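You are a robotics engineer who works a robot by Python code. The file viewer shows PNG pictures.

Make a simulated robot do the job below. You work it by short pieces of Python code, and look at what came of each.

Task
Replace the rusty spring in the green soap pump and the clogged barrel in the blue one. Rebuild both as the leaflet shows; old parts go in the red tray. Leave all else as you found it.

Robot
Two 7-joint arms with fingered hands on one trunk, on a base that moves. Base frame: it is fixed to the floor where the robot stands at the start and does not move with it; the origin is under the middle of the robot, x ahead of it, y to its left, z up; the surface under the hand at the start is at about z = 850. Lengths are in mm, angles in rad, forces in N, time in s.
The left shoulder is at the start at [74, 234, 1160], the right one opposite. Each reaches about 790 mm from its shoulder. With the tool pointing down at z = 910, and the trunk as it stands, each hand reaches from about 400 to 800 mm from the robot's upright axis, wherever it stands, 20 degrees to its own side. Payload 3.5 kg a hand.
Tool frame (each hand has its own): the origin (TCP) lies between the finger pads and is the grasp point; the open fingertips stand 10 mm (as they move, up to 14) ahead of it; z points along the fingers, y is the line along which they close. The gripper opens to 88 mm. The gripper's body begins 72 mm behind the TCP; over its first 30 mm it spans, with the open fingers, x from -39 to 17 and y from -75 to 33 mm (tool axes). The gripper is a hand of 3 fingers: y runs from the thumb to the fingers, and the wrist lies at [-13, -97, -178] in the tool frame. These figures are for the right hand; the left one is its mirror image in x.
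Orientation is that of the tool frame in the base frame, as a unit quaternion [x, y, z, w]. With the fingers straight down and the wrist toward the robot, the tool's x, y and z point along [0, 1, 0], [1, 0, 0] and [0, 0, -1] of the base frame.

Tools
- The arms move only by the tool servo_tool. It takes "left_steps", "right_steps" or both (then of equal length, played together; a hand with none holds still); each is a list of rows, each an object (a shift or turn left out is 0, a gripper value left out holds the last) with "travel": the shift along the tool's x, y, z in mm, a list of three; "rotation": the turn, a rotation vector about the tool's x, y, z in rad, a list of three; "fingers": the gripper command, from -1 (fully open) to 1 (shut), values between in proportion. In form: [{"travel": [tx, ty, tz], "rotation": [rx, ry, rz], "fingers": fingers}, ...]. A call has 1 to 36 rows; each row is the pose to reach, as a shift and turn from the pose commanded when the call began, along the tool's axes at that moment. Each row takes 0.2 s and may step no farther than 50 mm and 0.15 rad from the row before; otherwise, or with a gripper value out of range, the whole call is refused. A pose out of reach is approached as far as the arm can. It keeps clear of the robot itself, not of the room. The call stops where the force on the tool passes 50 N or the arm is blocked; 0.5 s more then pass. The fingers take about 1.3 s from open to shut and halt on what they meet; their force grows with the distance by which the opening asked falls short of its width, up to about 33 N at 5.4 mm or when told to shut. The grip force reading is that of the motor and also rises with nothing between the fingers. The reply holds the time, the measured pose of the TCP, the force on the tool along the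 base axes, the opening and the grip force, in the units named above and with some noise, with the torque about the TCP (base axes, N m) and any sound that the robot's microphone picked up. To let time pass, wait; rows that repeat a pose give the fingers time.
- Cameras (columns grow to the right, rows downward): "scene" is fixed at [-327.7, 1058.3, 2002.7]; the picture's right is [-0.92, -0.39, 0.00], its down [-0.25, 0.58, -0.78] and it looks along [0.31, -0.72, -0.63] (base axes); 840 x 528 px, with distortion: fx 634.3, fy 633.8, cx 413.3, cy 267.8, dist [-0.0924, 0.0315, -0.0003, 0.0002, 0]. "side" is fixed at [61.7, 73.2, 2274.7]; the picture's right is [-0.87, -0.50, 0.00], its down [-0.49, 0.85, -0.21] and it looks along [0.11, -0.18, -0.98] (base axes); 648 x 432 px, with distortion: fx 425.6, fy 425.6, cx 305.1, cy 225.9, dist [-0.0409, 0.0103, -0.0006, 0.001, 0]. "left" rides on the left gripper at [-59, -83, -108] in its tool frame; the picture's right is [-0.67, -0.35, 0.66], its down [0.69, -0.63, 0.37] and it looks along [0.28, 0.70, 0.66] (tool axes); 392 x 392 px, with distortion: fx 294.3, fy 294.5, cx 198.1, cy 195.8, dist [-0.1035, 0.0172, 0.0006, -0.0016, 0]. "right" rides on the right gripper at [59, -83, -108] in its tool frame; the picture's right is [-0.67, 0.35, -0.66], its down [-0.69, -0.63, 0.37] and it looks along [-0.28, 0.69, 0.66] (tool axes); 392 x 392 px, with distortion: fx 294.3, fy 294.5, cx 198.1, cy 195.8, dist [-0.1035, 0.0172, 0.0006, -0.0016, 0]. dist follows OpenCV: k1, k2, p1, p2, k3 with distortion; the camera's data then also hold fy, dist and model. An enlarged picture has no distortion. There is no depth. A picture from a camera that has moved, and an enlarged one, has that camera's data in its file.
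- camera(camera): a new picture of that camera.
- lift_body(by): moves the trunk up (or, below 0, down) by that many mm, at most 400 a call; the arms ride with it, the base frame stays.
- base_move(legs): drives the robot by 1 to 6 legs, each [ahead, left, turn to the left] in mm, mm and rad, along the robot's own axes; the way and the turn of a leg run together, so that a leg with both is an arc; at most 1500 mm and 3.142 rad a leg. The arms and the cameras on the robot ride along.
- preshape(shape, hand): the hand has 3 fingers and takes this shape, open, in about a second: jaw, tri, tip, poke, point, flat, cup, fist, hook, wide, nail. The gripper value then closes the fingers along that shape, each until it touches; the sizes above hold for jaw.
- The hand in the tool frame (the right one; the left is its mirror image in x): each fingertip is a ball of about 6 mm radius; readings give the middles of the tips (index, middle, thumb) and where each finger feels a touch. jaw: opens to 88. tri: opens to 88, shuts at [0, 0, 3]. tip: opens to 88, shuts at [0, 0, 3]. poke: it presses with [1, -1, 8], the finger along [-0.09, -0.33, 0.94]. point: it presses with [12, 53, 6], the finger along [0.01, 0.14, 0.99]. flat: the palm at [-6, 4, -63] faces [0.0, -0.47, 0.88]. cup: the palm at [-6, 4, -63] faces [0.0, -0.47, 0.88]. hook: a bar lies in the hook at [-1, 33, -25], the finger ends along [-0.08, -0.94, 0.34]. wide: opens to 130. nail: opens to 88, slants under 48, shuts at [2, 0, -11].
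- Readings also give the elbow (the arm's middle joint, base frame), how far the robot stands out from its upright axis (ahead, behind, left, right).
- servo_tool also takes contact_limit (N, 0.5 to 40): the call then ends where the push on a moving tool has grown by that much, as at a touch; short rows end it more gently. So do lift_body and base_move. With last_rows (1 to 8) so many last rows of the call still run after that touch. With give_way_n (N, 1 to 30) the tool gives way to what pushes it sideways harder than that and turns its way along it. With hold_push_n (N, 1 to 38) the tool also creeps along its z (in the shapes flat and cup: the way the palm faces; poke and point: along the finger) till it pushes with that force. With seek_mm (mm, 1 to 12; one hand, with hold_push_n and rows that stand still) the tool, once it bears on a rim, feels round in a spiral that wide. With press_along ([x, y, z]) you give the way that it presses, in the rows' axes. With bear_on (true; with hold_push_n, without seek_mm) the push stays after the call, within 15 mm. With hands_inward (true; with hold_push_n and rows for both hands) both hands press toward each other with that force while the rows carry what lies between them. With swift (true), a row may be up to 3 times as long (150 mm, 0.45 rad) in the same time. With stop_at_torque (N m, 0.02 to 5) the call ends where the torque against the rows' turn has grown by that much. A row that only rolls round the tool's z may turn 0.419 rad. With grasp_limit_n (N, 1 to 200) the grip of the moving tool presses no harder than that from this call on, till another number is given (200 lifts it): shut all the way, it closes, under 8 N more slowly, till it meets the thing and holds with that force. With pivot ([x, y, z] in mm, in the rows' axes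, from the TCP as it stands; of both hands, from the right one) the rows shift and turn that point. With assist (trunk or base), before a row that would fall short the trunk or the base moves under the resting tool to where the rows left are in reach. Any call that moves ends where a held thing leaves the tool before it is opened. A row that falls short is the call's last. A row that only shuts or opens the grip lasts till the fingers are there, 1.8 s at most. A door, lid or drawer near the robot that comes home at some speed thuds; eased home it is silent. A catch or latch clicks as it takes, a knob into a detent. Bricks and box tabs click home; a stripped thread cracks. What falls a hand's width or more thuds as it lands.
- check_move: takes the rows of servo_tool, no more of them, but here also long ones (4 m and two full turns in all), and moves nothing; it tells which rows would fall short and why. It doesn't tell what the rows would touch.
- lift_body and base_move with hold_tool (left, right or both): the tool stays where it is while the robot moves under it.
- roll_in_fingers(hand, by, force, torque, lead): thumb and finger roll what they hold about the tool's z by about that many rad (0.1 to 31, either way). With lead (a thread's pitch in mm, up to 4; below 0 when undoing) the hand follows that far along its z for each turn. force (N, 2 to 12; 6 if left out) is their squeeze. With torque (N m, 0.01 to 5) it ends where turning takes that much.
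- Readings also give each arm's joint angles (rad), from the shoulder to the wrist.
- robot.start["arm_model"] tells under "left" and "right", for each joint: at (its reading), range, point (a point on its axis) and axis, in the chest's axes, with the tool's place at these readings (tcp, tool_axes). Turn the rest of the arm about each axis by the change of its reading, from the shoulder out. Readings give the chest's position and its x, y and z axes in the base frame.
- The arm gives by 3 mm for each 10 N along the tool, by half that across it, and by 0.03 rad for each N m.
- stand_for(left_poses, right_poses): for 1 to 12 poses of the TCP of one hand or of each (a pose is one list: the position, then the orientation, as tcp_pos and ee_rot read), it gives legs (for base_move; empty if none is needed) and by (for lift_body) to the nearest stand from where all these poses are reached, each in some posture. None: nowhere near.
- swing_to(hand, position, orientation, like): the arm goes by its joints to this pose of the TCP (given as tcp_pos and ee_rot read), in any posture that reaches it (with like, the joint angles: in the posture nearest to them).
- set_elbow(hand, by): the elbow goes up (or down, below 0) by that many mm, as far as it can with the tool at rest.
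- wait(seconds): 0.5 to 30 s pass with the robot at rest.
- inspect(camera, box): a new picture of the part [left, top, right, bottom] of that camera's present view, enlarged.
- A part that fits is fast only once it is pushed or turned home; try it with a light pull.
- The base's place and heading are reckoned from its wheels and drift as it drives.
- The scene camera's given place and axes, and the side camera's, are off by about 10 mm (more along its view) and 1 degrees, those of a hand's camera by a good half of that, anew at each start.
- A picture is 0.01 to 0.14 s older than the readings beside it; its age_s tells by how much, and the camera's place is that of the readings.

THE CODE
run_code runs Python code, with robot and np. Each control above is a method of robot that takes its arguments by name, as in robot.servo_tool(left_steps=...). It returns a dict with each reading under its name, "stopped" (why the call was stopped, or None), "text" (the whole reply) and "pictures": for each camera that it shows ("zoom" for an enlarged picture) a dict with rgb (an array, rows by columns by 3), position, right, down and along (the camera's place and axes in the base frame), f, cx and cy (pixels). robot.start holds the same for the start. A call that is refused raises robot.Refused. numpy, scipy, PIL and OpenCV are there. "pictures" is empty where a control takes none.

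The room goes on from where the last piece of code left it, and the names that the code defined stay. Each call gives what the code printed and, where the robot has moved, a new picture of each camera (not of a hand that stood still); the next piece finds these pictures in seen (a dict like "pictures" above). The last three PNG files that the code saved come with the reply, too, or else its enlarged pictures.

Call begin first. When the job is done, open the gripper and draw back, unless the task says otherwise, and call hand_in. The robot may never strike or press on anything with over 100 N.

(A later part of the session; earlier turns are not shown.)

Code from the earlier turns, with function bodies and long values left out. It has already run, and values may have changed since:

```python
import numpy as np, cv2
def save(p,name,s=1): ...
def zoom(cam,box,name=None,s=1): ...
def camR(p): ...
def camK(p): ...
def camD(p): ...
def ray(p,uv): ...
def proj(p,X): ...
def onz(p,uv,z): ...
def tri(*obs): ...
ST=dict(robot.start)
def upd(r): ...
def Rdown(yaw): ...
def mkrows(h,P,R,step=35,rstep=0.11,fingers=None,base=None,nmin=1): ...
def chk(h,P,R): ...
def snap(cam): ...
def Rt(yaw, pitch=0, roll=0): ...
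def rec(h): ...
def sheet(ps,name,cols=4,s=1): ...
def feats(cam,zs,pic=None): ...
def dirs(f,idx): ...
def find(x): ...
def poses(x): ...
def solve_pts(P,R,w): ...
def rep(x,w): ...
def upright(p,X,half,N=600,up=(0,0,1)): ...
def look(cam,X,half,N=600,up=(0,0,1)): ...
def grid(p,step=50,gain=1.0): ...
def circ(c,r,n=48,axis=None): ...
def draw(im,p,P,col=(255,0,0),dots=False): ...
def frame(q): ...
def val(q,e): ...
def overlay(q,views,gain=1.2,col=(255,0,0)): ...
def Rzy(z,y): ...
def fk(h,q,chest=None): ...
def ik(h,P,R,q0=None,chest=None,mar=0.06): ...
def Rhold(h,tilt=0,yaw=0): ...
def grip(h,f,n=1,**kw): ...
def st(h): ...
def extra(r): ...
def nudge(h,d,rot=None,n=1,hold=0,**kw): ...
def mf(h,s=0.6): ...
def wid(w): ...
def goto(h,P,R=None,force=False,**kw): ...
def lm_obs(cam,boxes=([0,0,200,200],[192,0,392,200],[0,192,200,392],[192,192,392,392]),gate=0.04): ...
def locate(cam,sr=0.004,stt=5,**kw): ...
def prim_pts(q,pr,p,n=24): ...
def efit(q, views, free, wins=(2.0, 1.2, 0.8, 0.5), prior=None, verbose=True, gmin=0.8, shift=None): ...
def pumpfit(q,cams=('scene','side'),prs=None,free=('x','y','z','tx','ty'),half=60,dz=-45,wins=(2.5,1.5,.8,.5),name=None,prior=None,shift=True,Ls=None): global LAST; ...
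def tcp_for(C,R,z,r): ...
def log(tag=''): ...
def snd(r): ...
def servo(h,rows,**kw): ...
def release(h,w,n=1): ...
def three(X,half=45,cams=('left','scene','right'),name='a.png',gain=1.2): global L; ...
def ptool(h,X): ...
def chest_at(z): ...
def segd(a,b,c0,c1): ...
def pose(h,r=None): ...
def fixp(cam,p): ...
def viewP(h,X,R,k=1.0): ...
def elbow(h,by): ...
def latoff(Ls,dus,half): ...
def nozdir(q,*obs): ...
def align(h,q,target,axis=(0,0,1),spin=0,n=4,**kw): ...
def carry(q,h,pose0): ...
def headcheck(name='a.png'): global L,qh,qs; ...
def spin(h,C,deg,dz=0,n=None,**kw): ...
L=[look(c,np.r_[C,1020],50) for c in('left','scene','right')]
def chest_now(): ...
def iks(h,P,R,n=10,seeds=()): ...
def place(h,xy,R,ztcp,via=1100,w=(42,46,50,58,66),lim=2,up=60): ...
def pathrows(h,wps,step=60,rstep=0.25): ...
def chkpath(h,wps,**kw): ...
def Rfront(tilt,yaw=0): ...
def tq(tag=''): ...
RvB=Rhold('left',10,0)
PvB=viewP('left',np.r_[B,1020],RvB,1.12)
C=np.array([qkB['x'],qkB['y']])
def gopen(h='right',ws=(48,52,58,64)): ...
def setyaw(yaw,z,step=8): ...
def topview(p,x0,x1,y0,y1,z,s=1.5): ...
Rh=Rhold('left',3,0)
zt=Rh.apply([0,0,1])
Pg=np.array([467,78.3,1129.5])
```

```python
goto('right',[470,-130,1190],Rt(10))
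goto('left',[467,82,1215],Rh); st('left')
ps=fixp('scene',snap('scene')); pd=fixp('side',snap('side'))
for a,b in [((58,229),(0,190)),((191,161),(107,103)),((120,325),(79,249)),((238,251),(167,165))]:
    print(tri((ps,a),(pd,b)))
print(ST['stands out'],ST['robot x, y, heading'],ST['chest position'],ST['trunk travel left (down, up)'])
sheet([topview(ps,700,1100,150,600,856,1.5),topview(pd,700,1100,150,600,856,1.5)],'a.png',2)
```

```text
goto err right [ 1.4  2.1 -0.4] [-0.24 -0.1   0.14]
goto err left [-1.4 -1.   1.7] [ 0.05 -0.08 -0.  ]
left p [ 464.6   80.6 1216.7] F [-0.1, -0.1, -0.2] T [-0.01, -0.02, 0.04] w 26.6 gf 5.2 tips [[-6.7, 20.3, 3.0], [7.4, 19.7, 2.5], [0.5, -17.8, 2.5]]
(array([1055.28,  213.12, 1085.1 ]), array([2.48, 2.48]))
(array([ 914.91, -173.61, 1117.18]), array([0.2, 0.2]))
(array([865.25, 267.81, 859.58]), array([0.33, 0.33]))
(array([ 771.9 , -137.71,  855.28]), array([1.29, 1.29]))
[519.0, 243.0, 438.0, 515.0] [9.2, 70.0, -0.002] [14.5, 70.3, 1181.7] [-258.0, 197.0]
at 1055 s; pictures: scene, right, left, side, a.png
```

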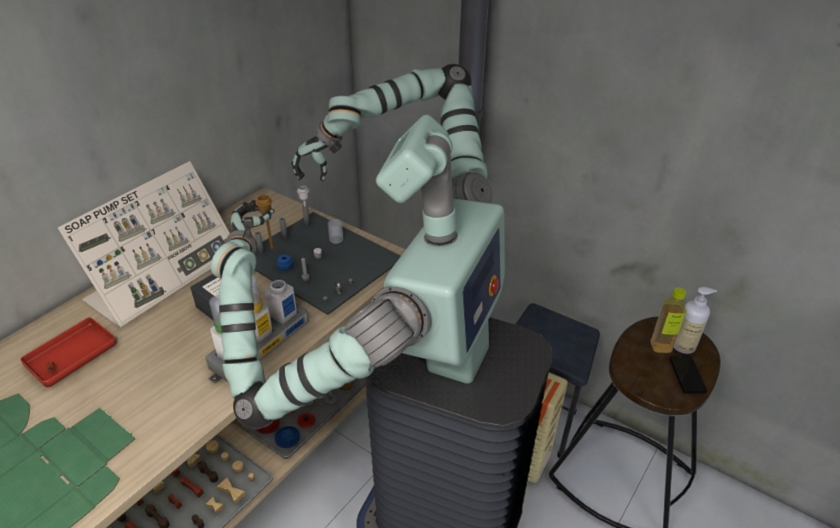

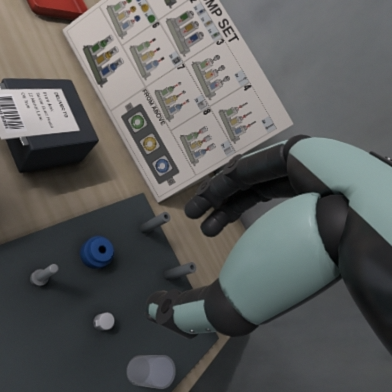

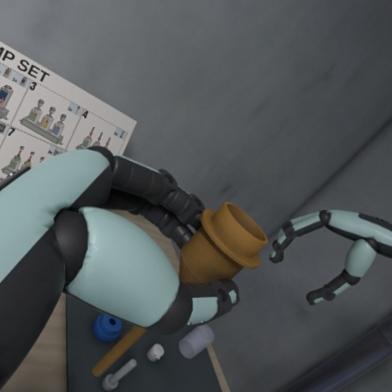

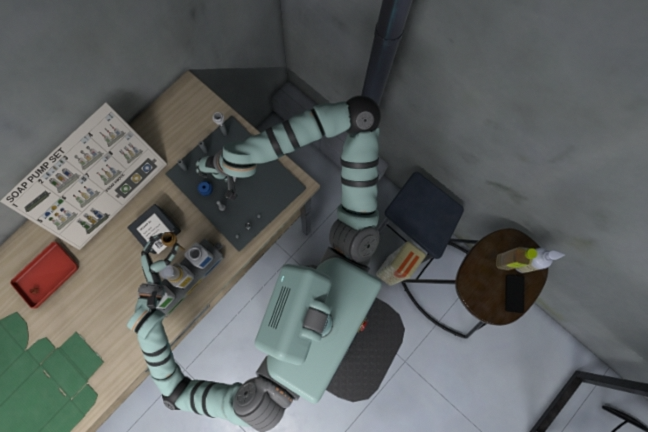

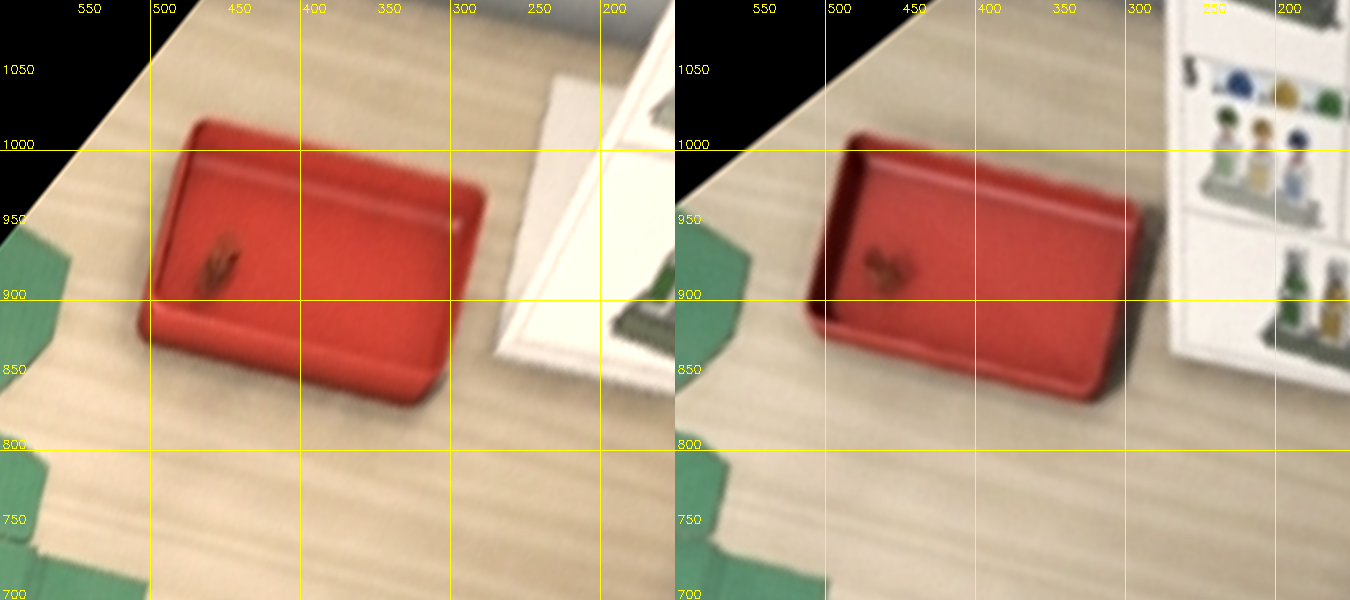

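```python
Rtr=Rt(-13,30)
print(chk('left',[600,300,1160],Rtr))
goto('left',[500,200,1215],Rh)
goto('left',[600,300,1170],Rtr); st('left'); print(ST['left_touch'], ST['left_elbow'], ST['right_elbow'])
```

```text
every row is in reach
left fingertips at the last pose, as now bent (base frame): [[617.0, 289.0, 1166.0], [620.0, 303.0, 1166.0], [586.0, 304.0, 1148.0]]
goto err left [ 0.4 -0.9 -2.5] [0.06 0.38 0.05]
left p [ 599.4  298.7 1167.5] F [-0.2, 0.9, 0.5] T [-0.01, 0.0, 0.01] w 24.3 gf 5.0 tips [[-8.6, 19.3, 3.1], [7.6, 18.9, 3.6], [-0.2, -16.7, 2.1]]
[[-7.7, 15.5, 2.8], [6.2, 15.1, 2.7], [0.0, -12.4, 2.1]] [272.2, 518.4, 1105.8] [182.5, -370.8, 1394.7]
at 1059 s; pictures: scene, left, side
```

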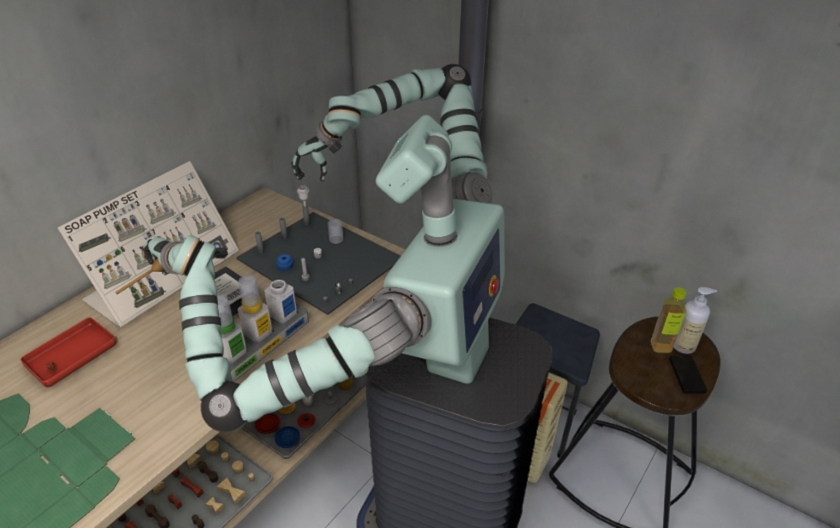

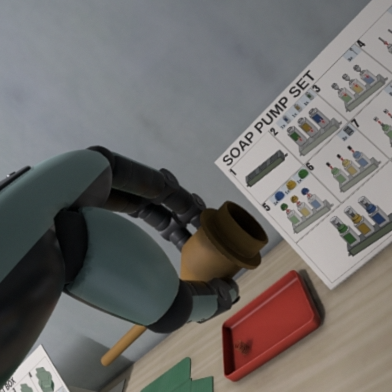

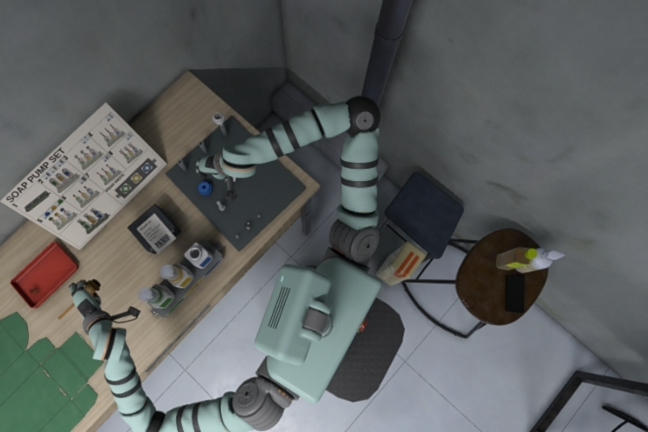

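```python
r=upd(robot.base_move(legs=[[40,150,0]])); print(r['stopped'],ST['robot x, y, heading'])
r=upd(robot.lift_body(by=-128,hold_tool='both')); print(r['stopped'],ST['chest position'])
st('left'); print(ST['left_touch'],ST['left_elbow'],ST['right_elbow'])
for xy in [(910,358),(905,358),(900,360)]:
  for pt in (26,30,35):
    print(xy,pt,chk('left',np.r_[xy,874],Rt(-13,pt)).split('\n')[0][:200])
```

```text
None [46.1, 224.8, -0.004]
None [106.4, 223.9, 1043.9]
left p [ 639.7  451.1 1168.9] F [-0.2, -0.1, 0.0] T [0.01, -0.01, 0.0] w 25.0 gf 4.6 tips [[-7.6, 19.5, 3.5], [7.5, 19.1, 2.4], [0.2, -17.7, 1.4]]
[[-6.8, 15.7, 3.9], [4.8, 15.4, 3.3], [0.1, -11.4, 2.0]] [378.8, 671.7, 1059.8] [245.2, -215.2, 1270.7]
(910, 358) 26 every row is in reach
(910, 358) 30 every row is in reach
(910, 358) 35 every row is in reach
(905, 358) 26 every row is in reach
(905, 358) 30 every row is in reach
(905, 358) 35 every row is in reach
(900, 360) 26 every row is in reach
(900, 360) 30 every row is in reach
(900, 360) 35 every row is in reach
at 1064 s; pictures: scene, right, left, side
```

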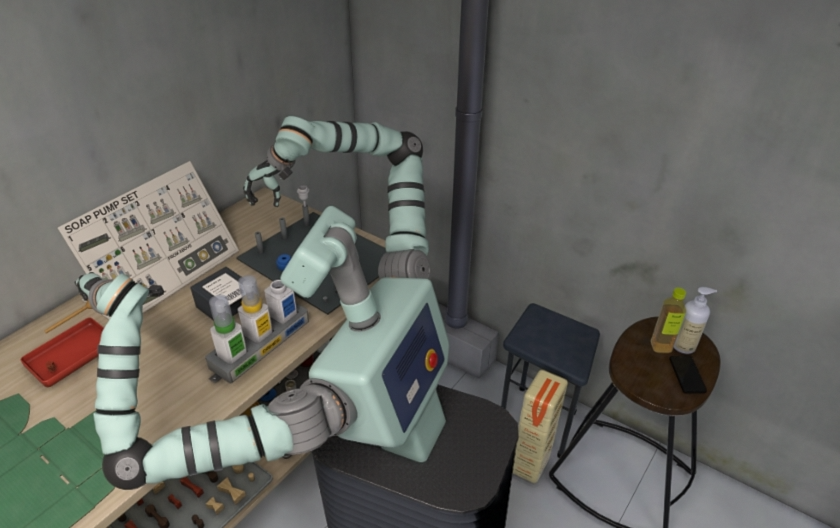

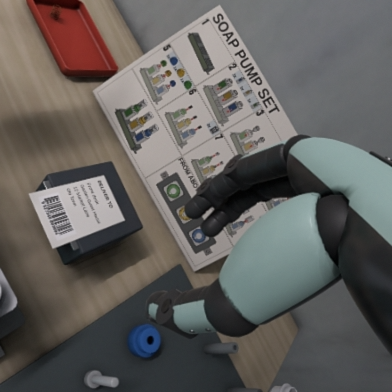

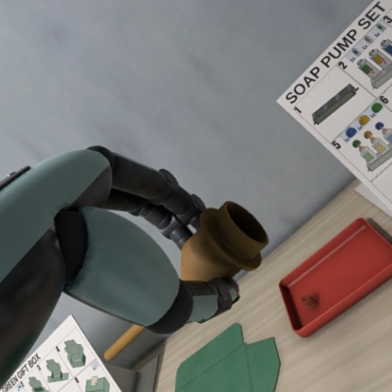

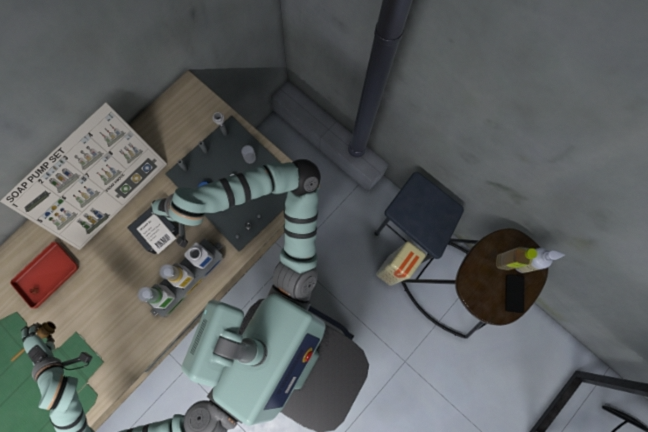

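```python
for pt in (8,12,16,20):
    print(pt,chk('left',np.r_[908,358,874],Rt(-13,pt)).split('\n')[0][:200])
goto('left',[860,390,1020],Rt(-13,24))
goto('left',[905,362,950],Rt(-13,22)); st('left'); print(ST['left_touch'],ST['left_elbow'])
three([912,397,910],110,cams=('left','scene','side'))
L1=[look(c,[912,397,910],110) for c in ('right',)]; sheet([grid(p) for p in L1],'b.png',1)
```

```text
8 left hand would fall short: row 5 (row 5: the arm is stretched; short by 43.0 mm and 0.035 rad; the last pose is in reach with the trunk moved by -100.0 mm; with assist the robot looks for a place fro
12 left hand would fall short: row 5 (row 5: the arm is stretched; short by 32.0 mm and 0.017 rad; the last pose is in reach with the trunk moved by -50.0 mm; with assist the robot looks for a place from
16 left hand would fall short: row 5 (row 5: the arm is stretched; short by 21.0 mm and 0.017 rad; the last pose is in reach with the trunk moved by -50.0 mm; with assist the robot looks for a place from
20 left hand would fall short: row 5 (row 5: the arm is stretched; short by 9.0 mm and 0.0 rad; the last pose is in reach with the trunk moved by -100.0 mm; with assist the robot looks for a place from w
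goto err left [-0.3  2.4 -1.2] [ 0.06  0.08 -0.11]
goto err left [ 2.6 -1.3 -1.2] [-0.32 -0.12  0.12]
left p [906.6 360.3 948.8] F [-0.2, 0.2, -0.2] T [-0.03, 0.0, 0.02] w 24.2 gf 4.9 tips [[-7.6, 19.5, 3.5], [7.5, 19.1, 2.4], [0.0, -16.2, 1.6]]
[[-6.8, 15.4, 3.1], [5.3, 14.8, 2.7], [0.6, -11.7, 3.1]] [468.4, 441.9, 1057.6]
at 1068 s; pictures: scene, left, side, a.png, b.png
```

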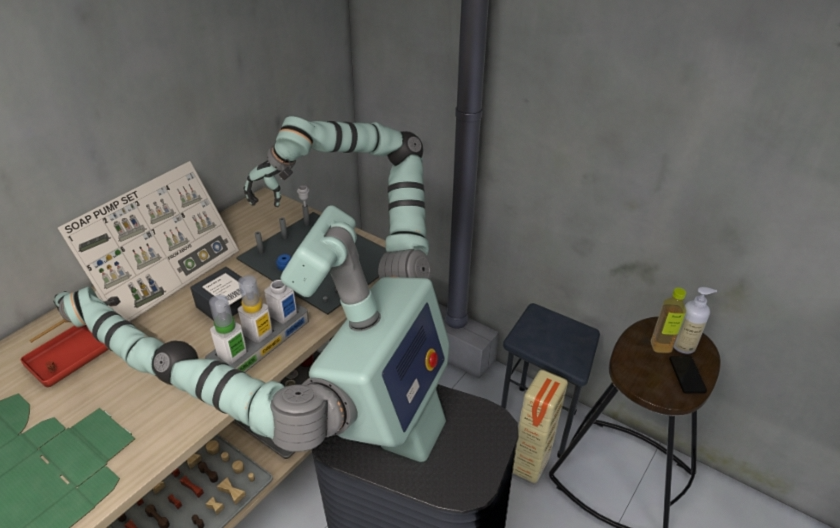

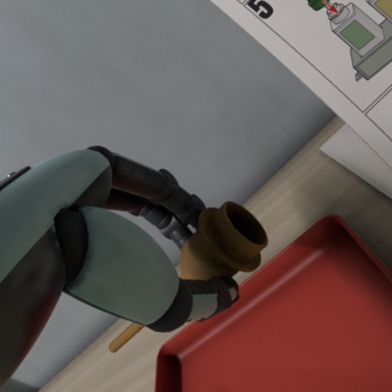

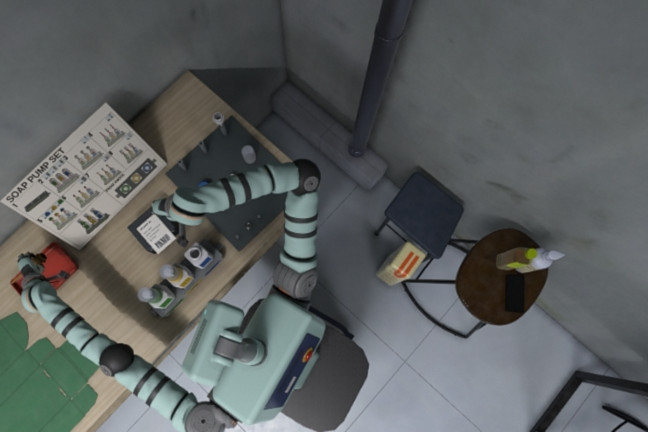

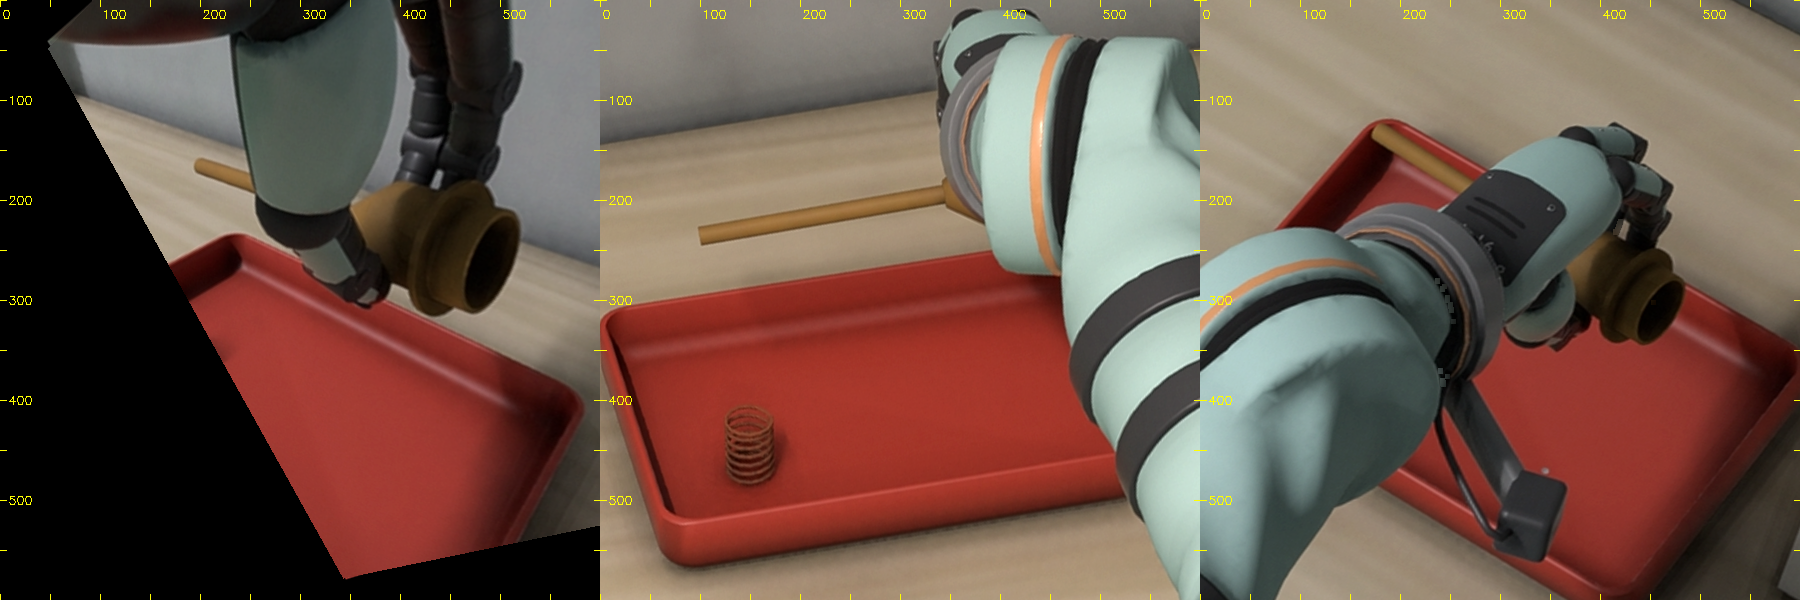

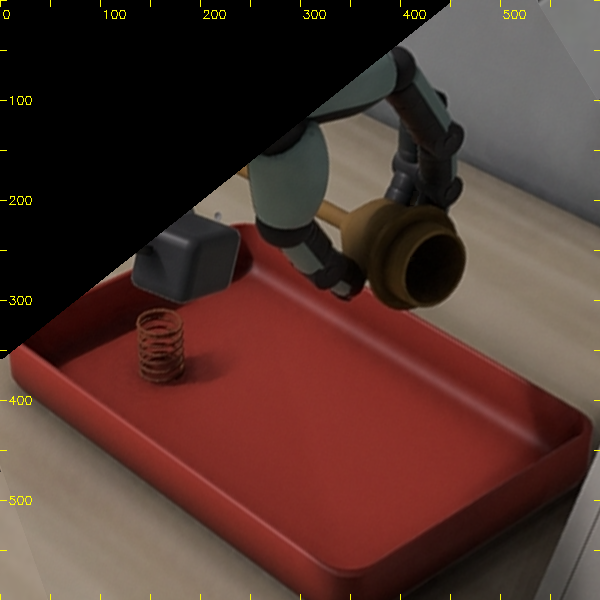

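```python
tip,r1=tri((L[1],(100,236)),(L[2],(176,131))); print(tip,r1)
top,r2=tri((L[0],(492,260)),(L[2],(463,305)),(L1[0],(436,270))); print(top,r2, np.linalg.norm(tip-top))
for uv in [(12,318),(75,520)]: print(onz(L[1],uv,872))
print(tri((L[1],(12,318)),(L[2],(187,123)),(L1[0],(245,226))))
print(tri((L[1],(150,473)),(L1[0],(160,372))))
print(onz(L1[0],(590,425),875),onz(L1[0],(345,573),875))
```

```text
[948.87 459.59 936.99] [0.03 0.03]
[905.35 334.99 948.56] [0.93 2.56 1.81] 132.49508332037405
[996.24 475.02 872.  ]
[879.56 505.66 872.  ]
(array([993.36, 476.28, 874.58]), array([0.09, 2.21, 2.15]))
(array([908.75, 461.08, 854.39]), array([0.33, 0.33]))
[945.54 292.45 875.  ] [828.26 323.49 875.  ]
at 1068 s; pictures: none, as the robot has not moved
```

```python
goto('left',[903,361,895],Rt(-13,25),contact_limit=2); st('left')
print(chk('left',[903,361,868],Rt(-13,25)).split('\n')[0])
r=nudge('left',[0,0,-24],n=20,contact_limit=1.5); log(); st('left'); print(ST['left_touch'])
three([912,390,875],90,cams=('left','scene','right'))
```

```text
goto err left [-2.6 -0.6  0.5] [ 0.12  0.32 -0.13]
left p [899.4 360.  895.5] F [-0.3, 1.1, 0.1] T [-0.03, -0.03, 0.01] w 24.2 gf 5.3 tips [[-7.6, 19.5, 3.5], [7.5, 19.1, 2.4], [0.0, -16.2, 1.6]]
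every row is in reach
 R [ 510.3   24.8 1189.9] [ 0.13  0.14 -0.01] 43.3 | L [899.5 360.6 872. ] [ 0.67 -0.16 -0.4 ] 25.4
left p [899.5 360.6 872. ] F [0.3, 0.4, 0.5] T [0.0, 0.01, -0.04] w 25.4 gf 5.3 tips [[-7.6, 19.5, 3.5], [7.5, 19.1, 2.4], [0.0, -16.2, 1.6]]
[[-7.1, 14.6, 2.9], [4.8, 15.0, 3.2], [-0.2, -12.1, 2.0]]
at 1076 s; pictures: scene, left, side, a.png
```

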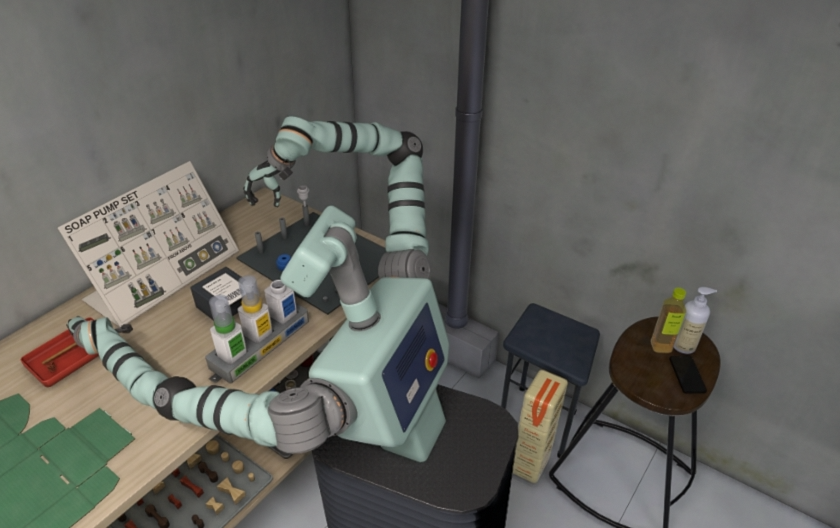

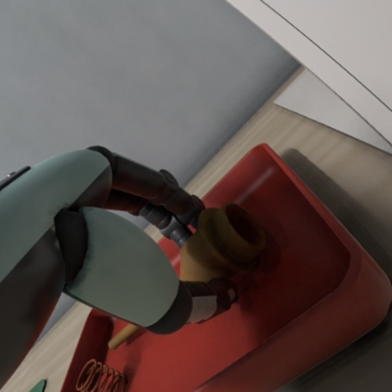

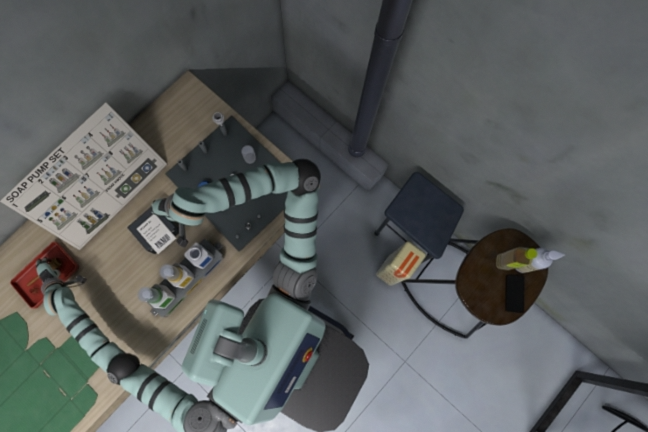

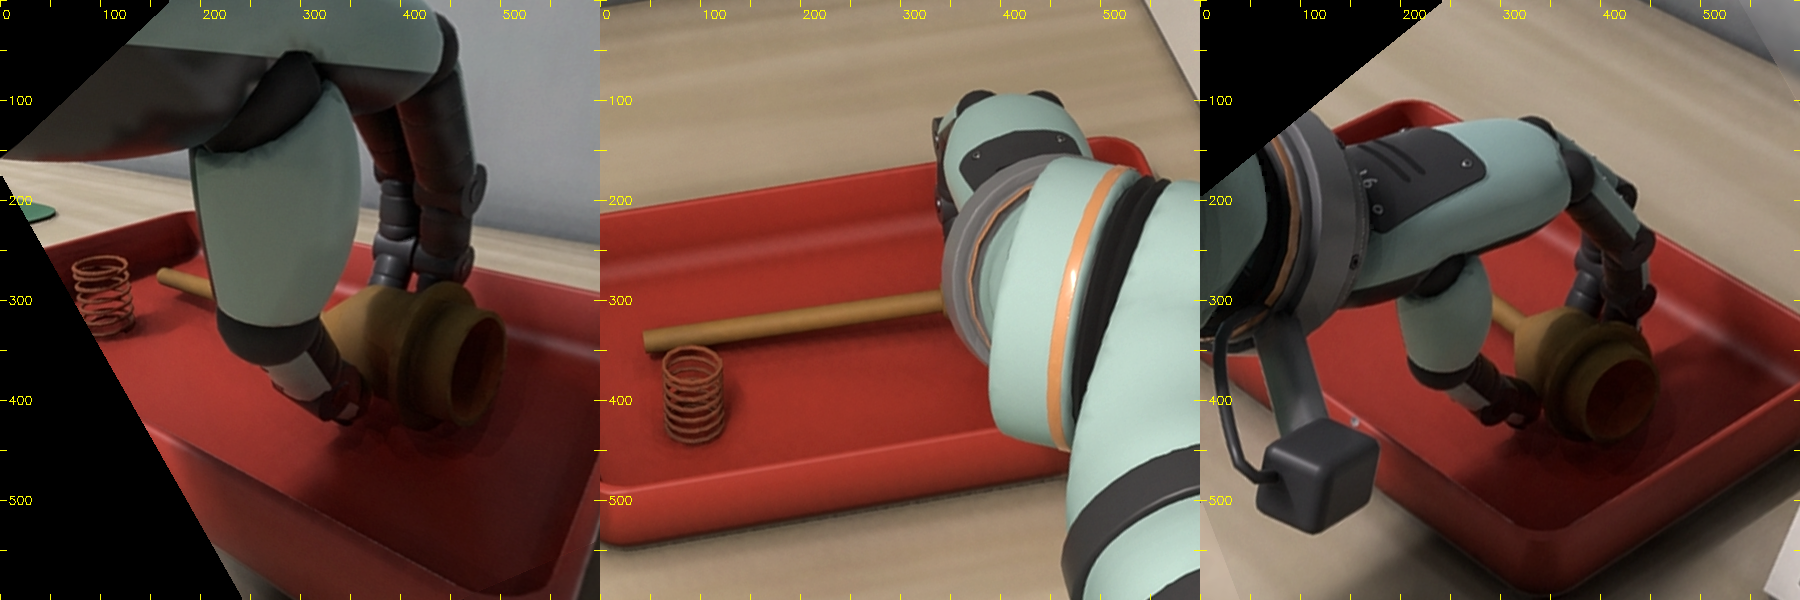

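```python
Rl=pose('left')[1]; up=Rl.inv().apply([0,0,1.])
rows=[{'travel':(up*d).tolist(),'fingers':wid(w)} for d,w in [(0,28),(0.5,32),(2,36),(3.5,41),(5,46),(7,50)]]
servo('left',rows); st('left')
nudge('left',[-6,1,50],n=8,contact_limit=2); st('left')
goto('left',[860,390,1000],Rt(-13,25))
three([912,397,870],105,cams=('left','scene','right'))
```

```text
left p [899.  360.6 879. ] F [0.0, 0.3, 0.3] T [0.01, 0.0, 0.0] w 48.1 gf 0.1 tips [[-8.6, 29.0, 2.5], [6.8, 29.9, 2.8], [-0.4, -30.5, 2.4]]
left p [892.5 360.9 930.1] F [-0.1, -0.6, 1.4] T [0.02, 0.0, 0.0] w 48.4 gf 0.2 tips [[-7.7, 30.3, 3.2], [6.8, 29.9, 2.8], [-0.4, -30.5, 2.4]]
at 1082 s; pictures: scene, left, side, a.png
```

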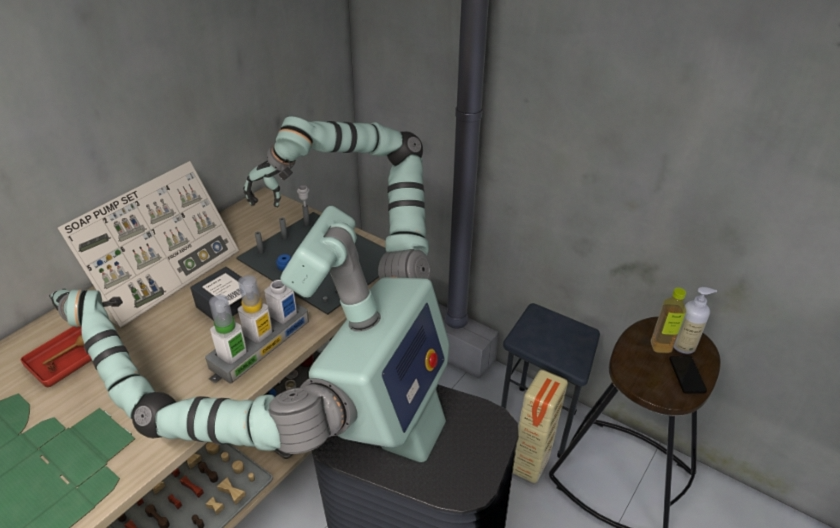

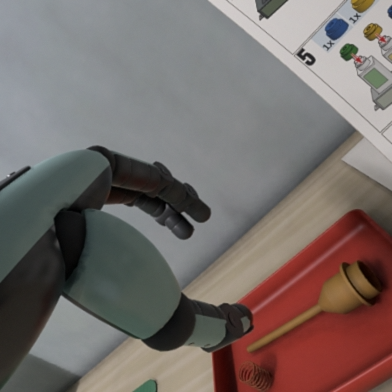

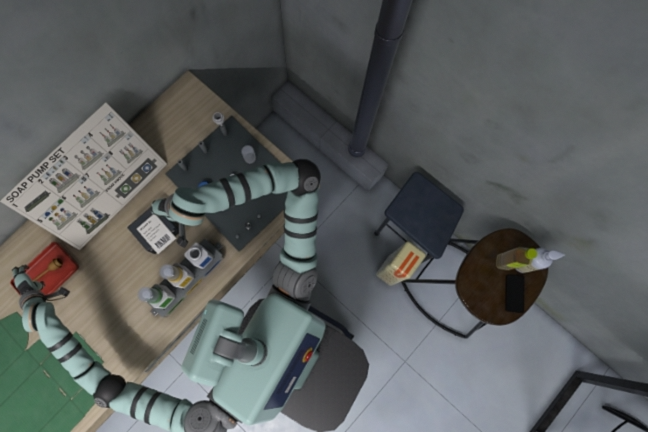

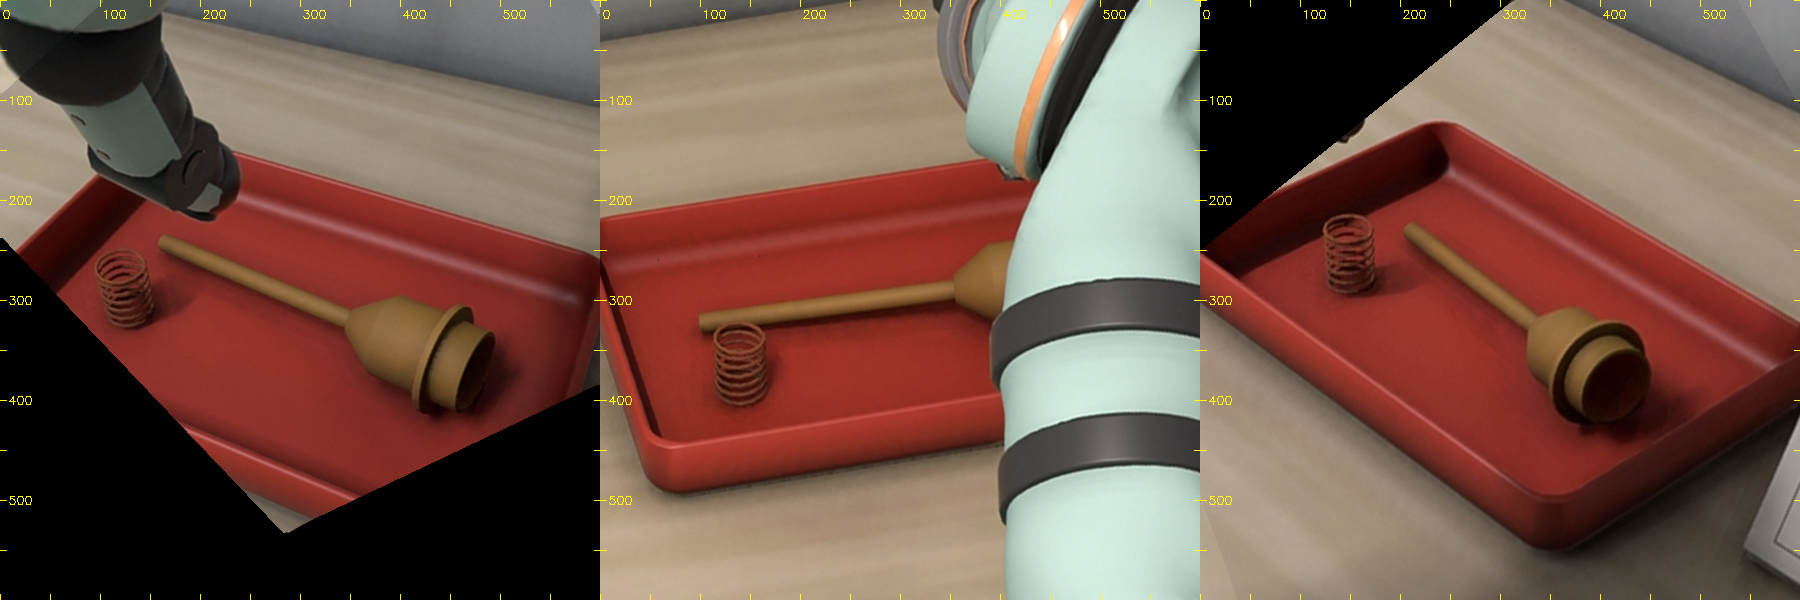

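```python
goto('left',[640,451,1170],Rt(-13,28))
r=upd(robot.lift_body(by=136,hold_tool='both')); print(r['stopped'],ST['chest position'])
b=ST['robot x, y, heading']
r=upd(robot.base_move(legs=[[9-b[0],70-b[1],-b[2]]])); print(r['stopped'],ST['robot x, y, heading'],ST['chest position'])
st('left'); st('right')
```

```text
goto err left [ 2.2 -1.6 -2. ] [-0.11  0.18  0.08]
None [54.1, 221.9, 1188.0]
None [9.0, 63.2, 0.001] [14.1, 62.5, 1187.0]
left p [ 601.1  289.9 1169.9] F [0.2, -0.2, 0.1] T [-0.01, -0.01, 0.02] w 48.4 gf 0.1 tips [[-7.7, 30.3, 3.2], [6.8, 29.9, 2.8], [-0.4, -30.5, 2.4]]
right p [ 471.8 -134.  1189.8] F [-0.6, -0.1, -0.3] T [-0.01, 0.02, 0.0] w 43.3 gf 0.1 tips [[7.9, 28.3, 3.3], [-6.3, 26.4, 4.4], [0.1, -29.1, 1.6]]
at 1089 s; pictures: scene, right, left, side
```

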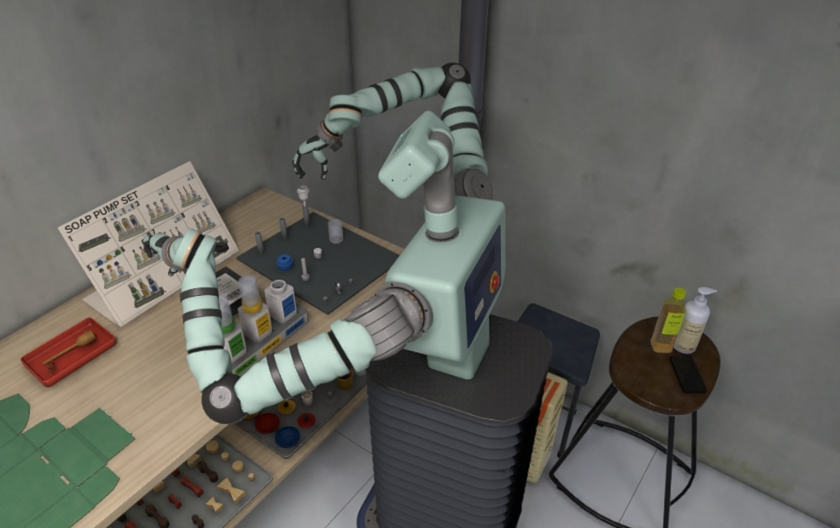

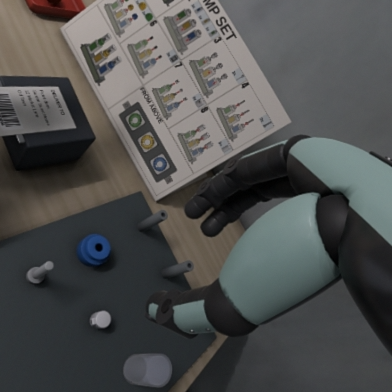

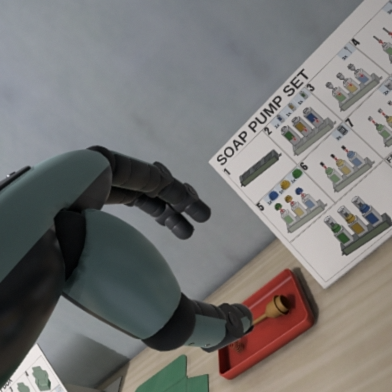

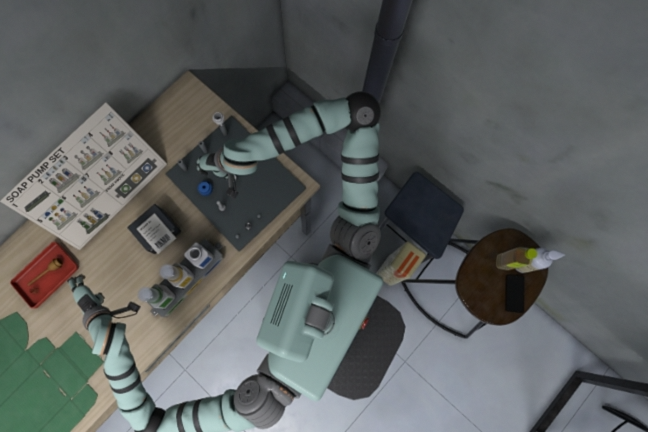

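```python
locate('right'); locate('left')
goto('right',[470,0,1130],Rt(20)); locate('right')
goto('right',np.r_[C,1080],Rt(30)); locate('right')
goto('left',[430,330,1160],Rt(-13,20))
grip('left',wid(14))
goto('left',[400,300,1130],RvB)
print(ST['left_elbow'])
three(np.r_[C,985],45,cams=('scene','right'))
```

```text
right n 388 inl 361 rot mrad [-0.26 -0.28 -1.35] true-read [-0.67  0.69 -0.03] sd [0.24 0.49 0.34 0.19 0.23 0.27]
left n 343 inl 312 rot mrad [-0.07  0.14 -1.01] true-read [1.44 0.29 2.4 ] sd [0.5  1.2  0.85 0.36 0.47 0.59]
goto err right [ 3.5  2.8 -1.1] [-0.09  0.07  0.11]
right n 296 inl 277 rot mrad [-0.98 -0.58 -0.9 ] true-read [ 0.46 -0.53 -0.33] sd [0.29 0.67 0.33 0.14 0.23 0.4 ]
goto err right [-1.91 -0.69  1.8 ] [-0.11 -0.2   0.25]
right n 110 inl 99 rot mrad [-0.19 -0.03  0.16] true-read [-0.21  1.52 -2.1 ] sd [0.45 0.8  0.36 0.13 0.25 0.49]
goto err left [ 1.7 -1.6  0. ] [-0.06  0.09 -0.09]
[107.2, 532.5, 992.8]
at 1100 s; pictures: scene, right, left, side, a.png
```

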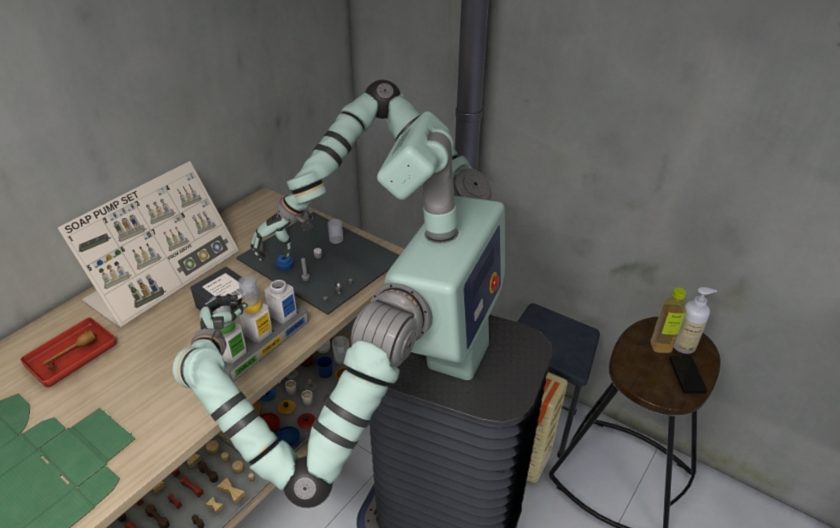

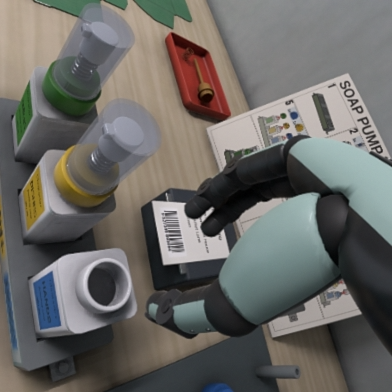

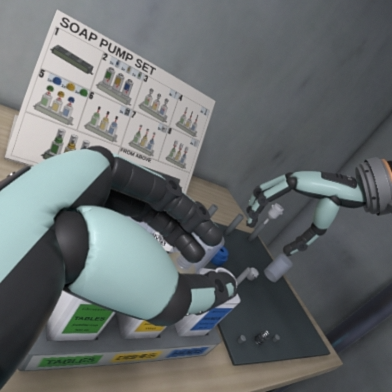

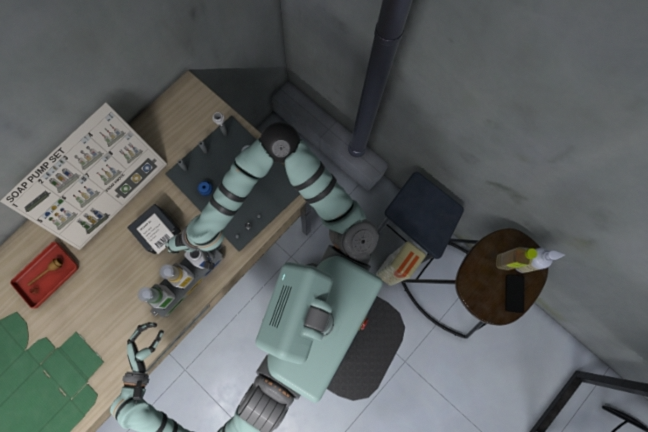

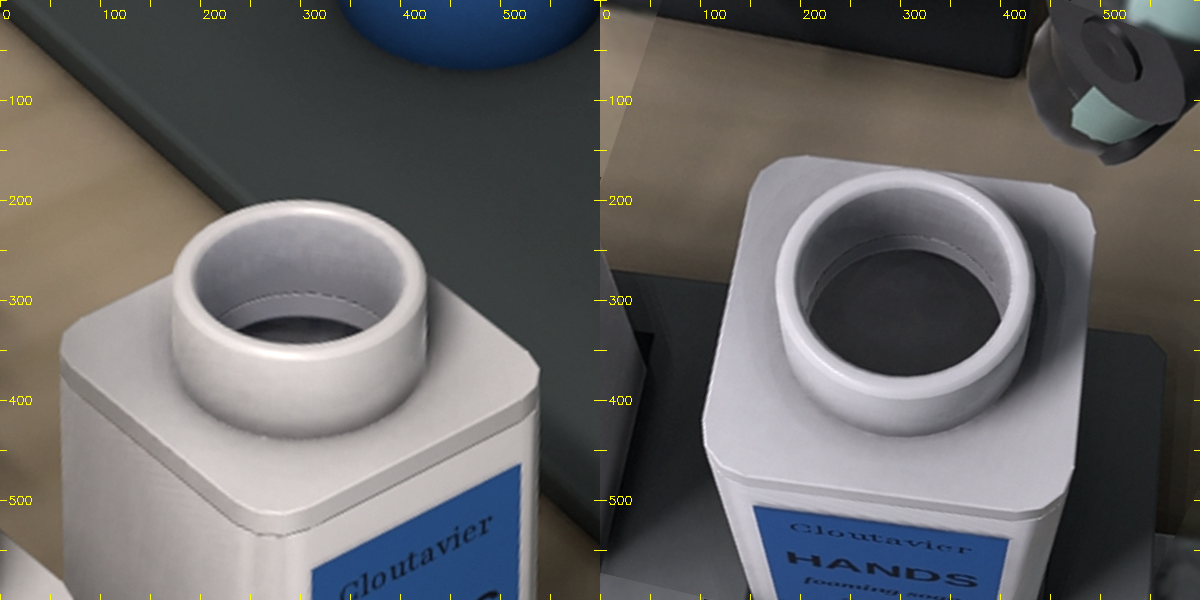

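```python
goto('left',PvB+[0,0,140],RvB); goto('left',PvB,RvB,fix=1); print(ST['left_elbow'])
NB=np.array([651.3,-343.2])
for yaw in (-20,-10,0,10,20): print(yaw,chk('right',np.r_[NB,992],Rt(yaw)).split('\n')[0][:150])
goto('right',[540,-120,1100],Rt(5))
goto('right',np.r_[NB,1080],Rt(-5))
goto('right',np.r_[NB,1020],Rt(-5),fix=1); st('right')
three(np.r_[NB,985],45,cams=('left','scene','side','right'))
```

```text
goto err left [-1.96 -1.01 -1.65] [-0.06  0.09 -0.09]
[73.6, 434.2, 910.6]
-20 every row is in reach
-10 every row is in reach
0 every row is in reach
10 right hand would fall short: row 5 (row 5: joint 7 at its end (1 is at the shoulder); short by 73.0 mm and 0.052 rad; another posture of the arm reach
20 right hand would fall short: row 4, 5 (row 4: joint 7 at its end (1 is at the shoulder); short by 52.0 mm and 0.017 rad; another posture of the arm re
goto err right [-3.1 -2.1 -3.7] [ 0.4   0.1  -0.22]
goto err right [-1.9 -1.   1.4] [-0.23  0.25  0.06]
right p [ 650.4 -344.1 1020.7] F [-0.2, -0.6, 0.2] T [0.0, -0.01, 0.01] w 43.3 gf 0.1 tips [[7.9, 28.3, 3.3], [-6.3, 26.4, 4.4], [0.1, -29.1, 1.6]]
at 1110 s; pictures: scene, right, left, side
```

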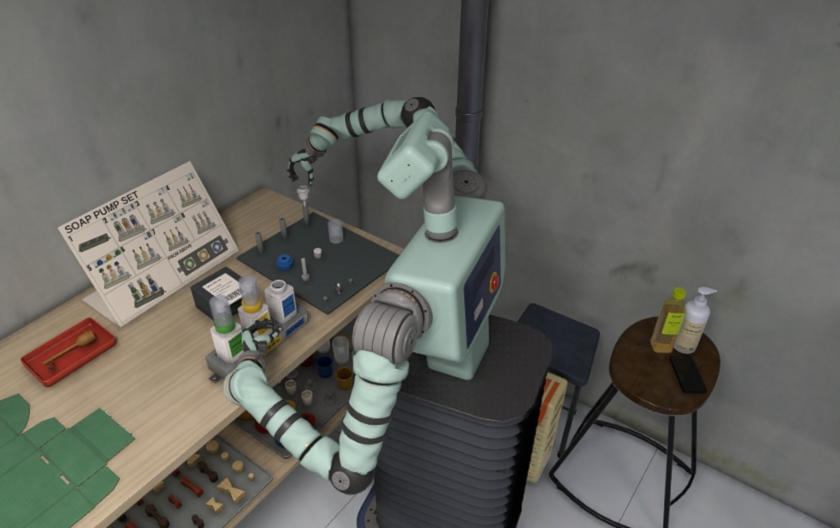

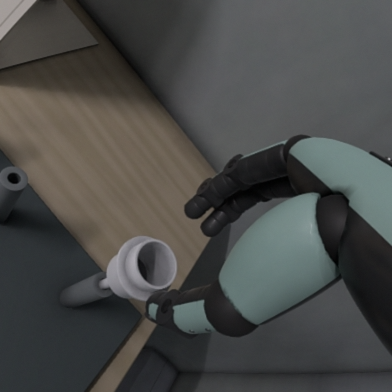

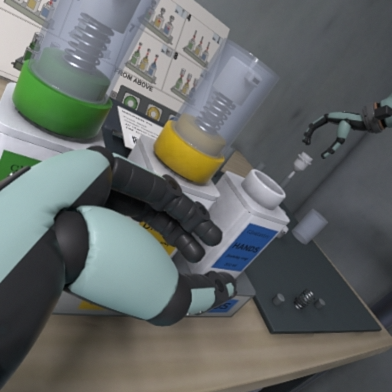

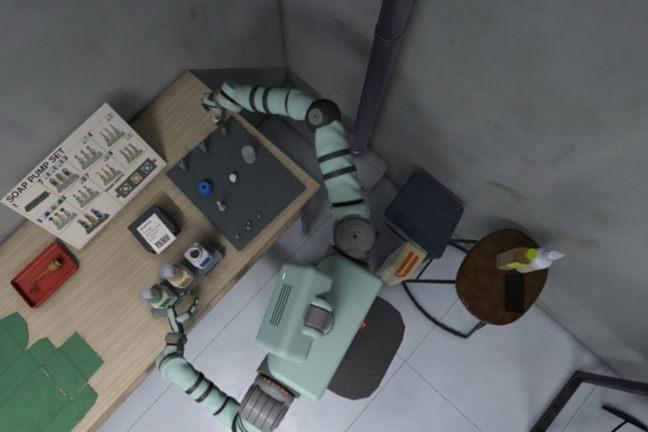

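```python
three(np.r_[NB,990],45,cams=('left','scene','right'),name='b.png')
```

```text
at 1110 s; pictures: b.png
```

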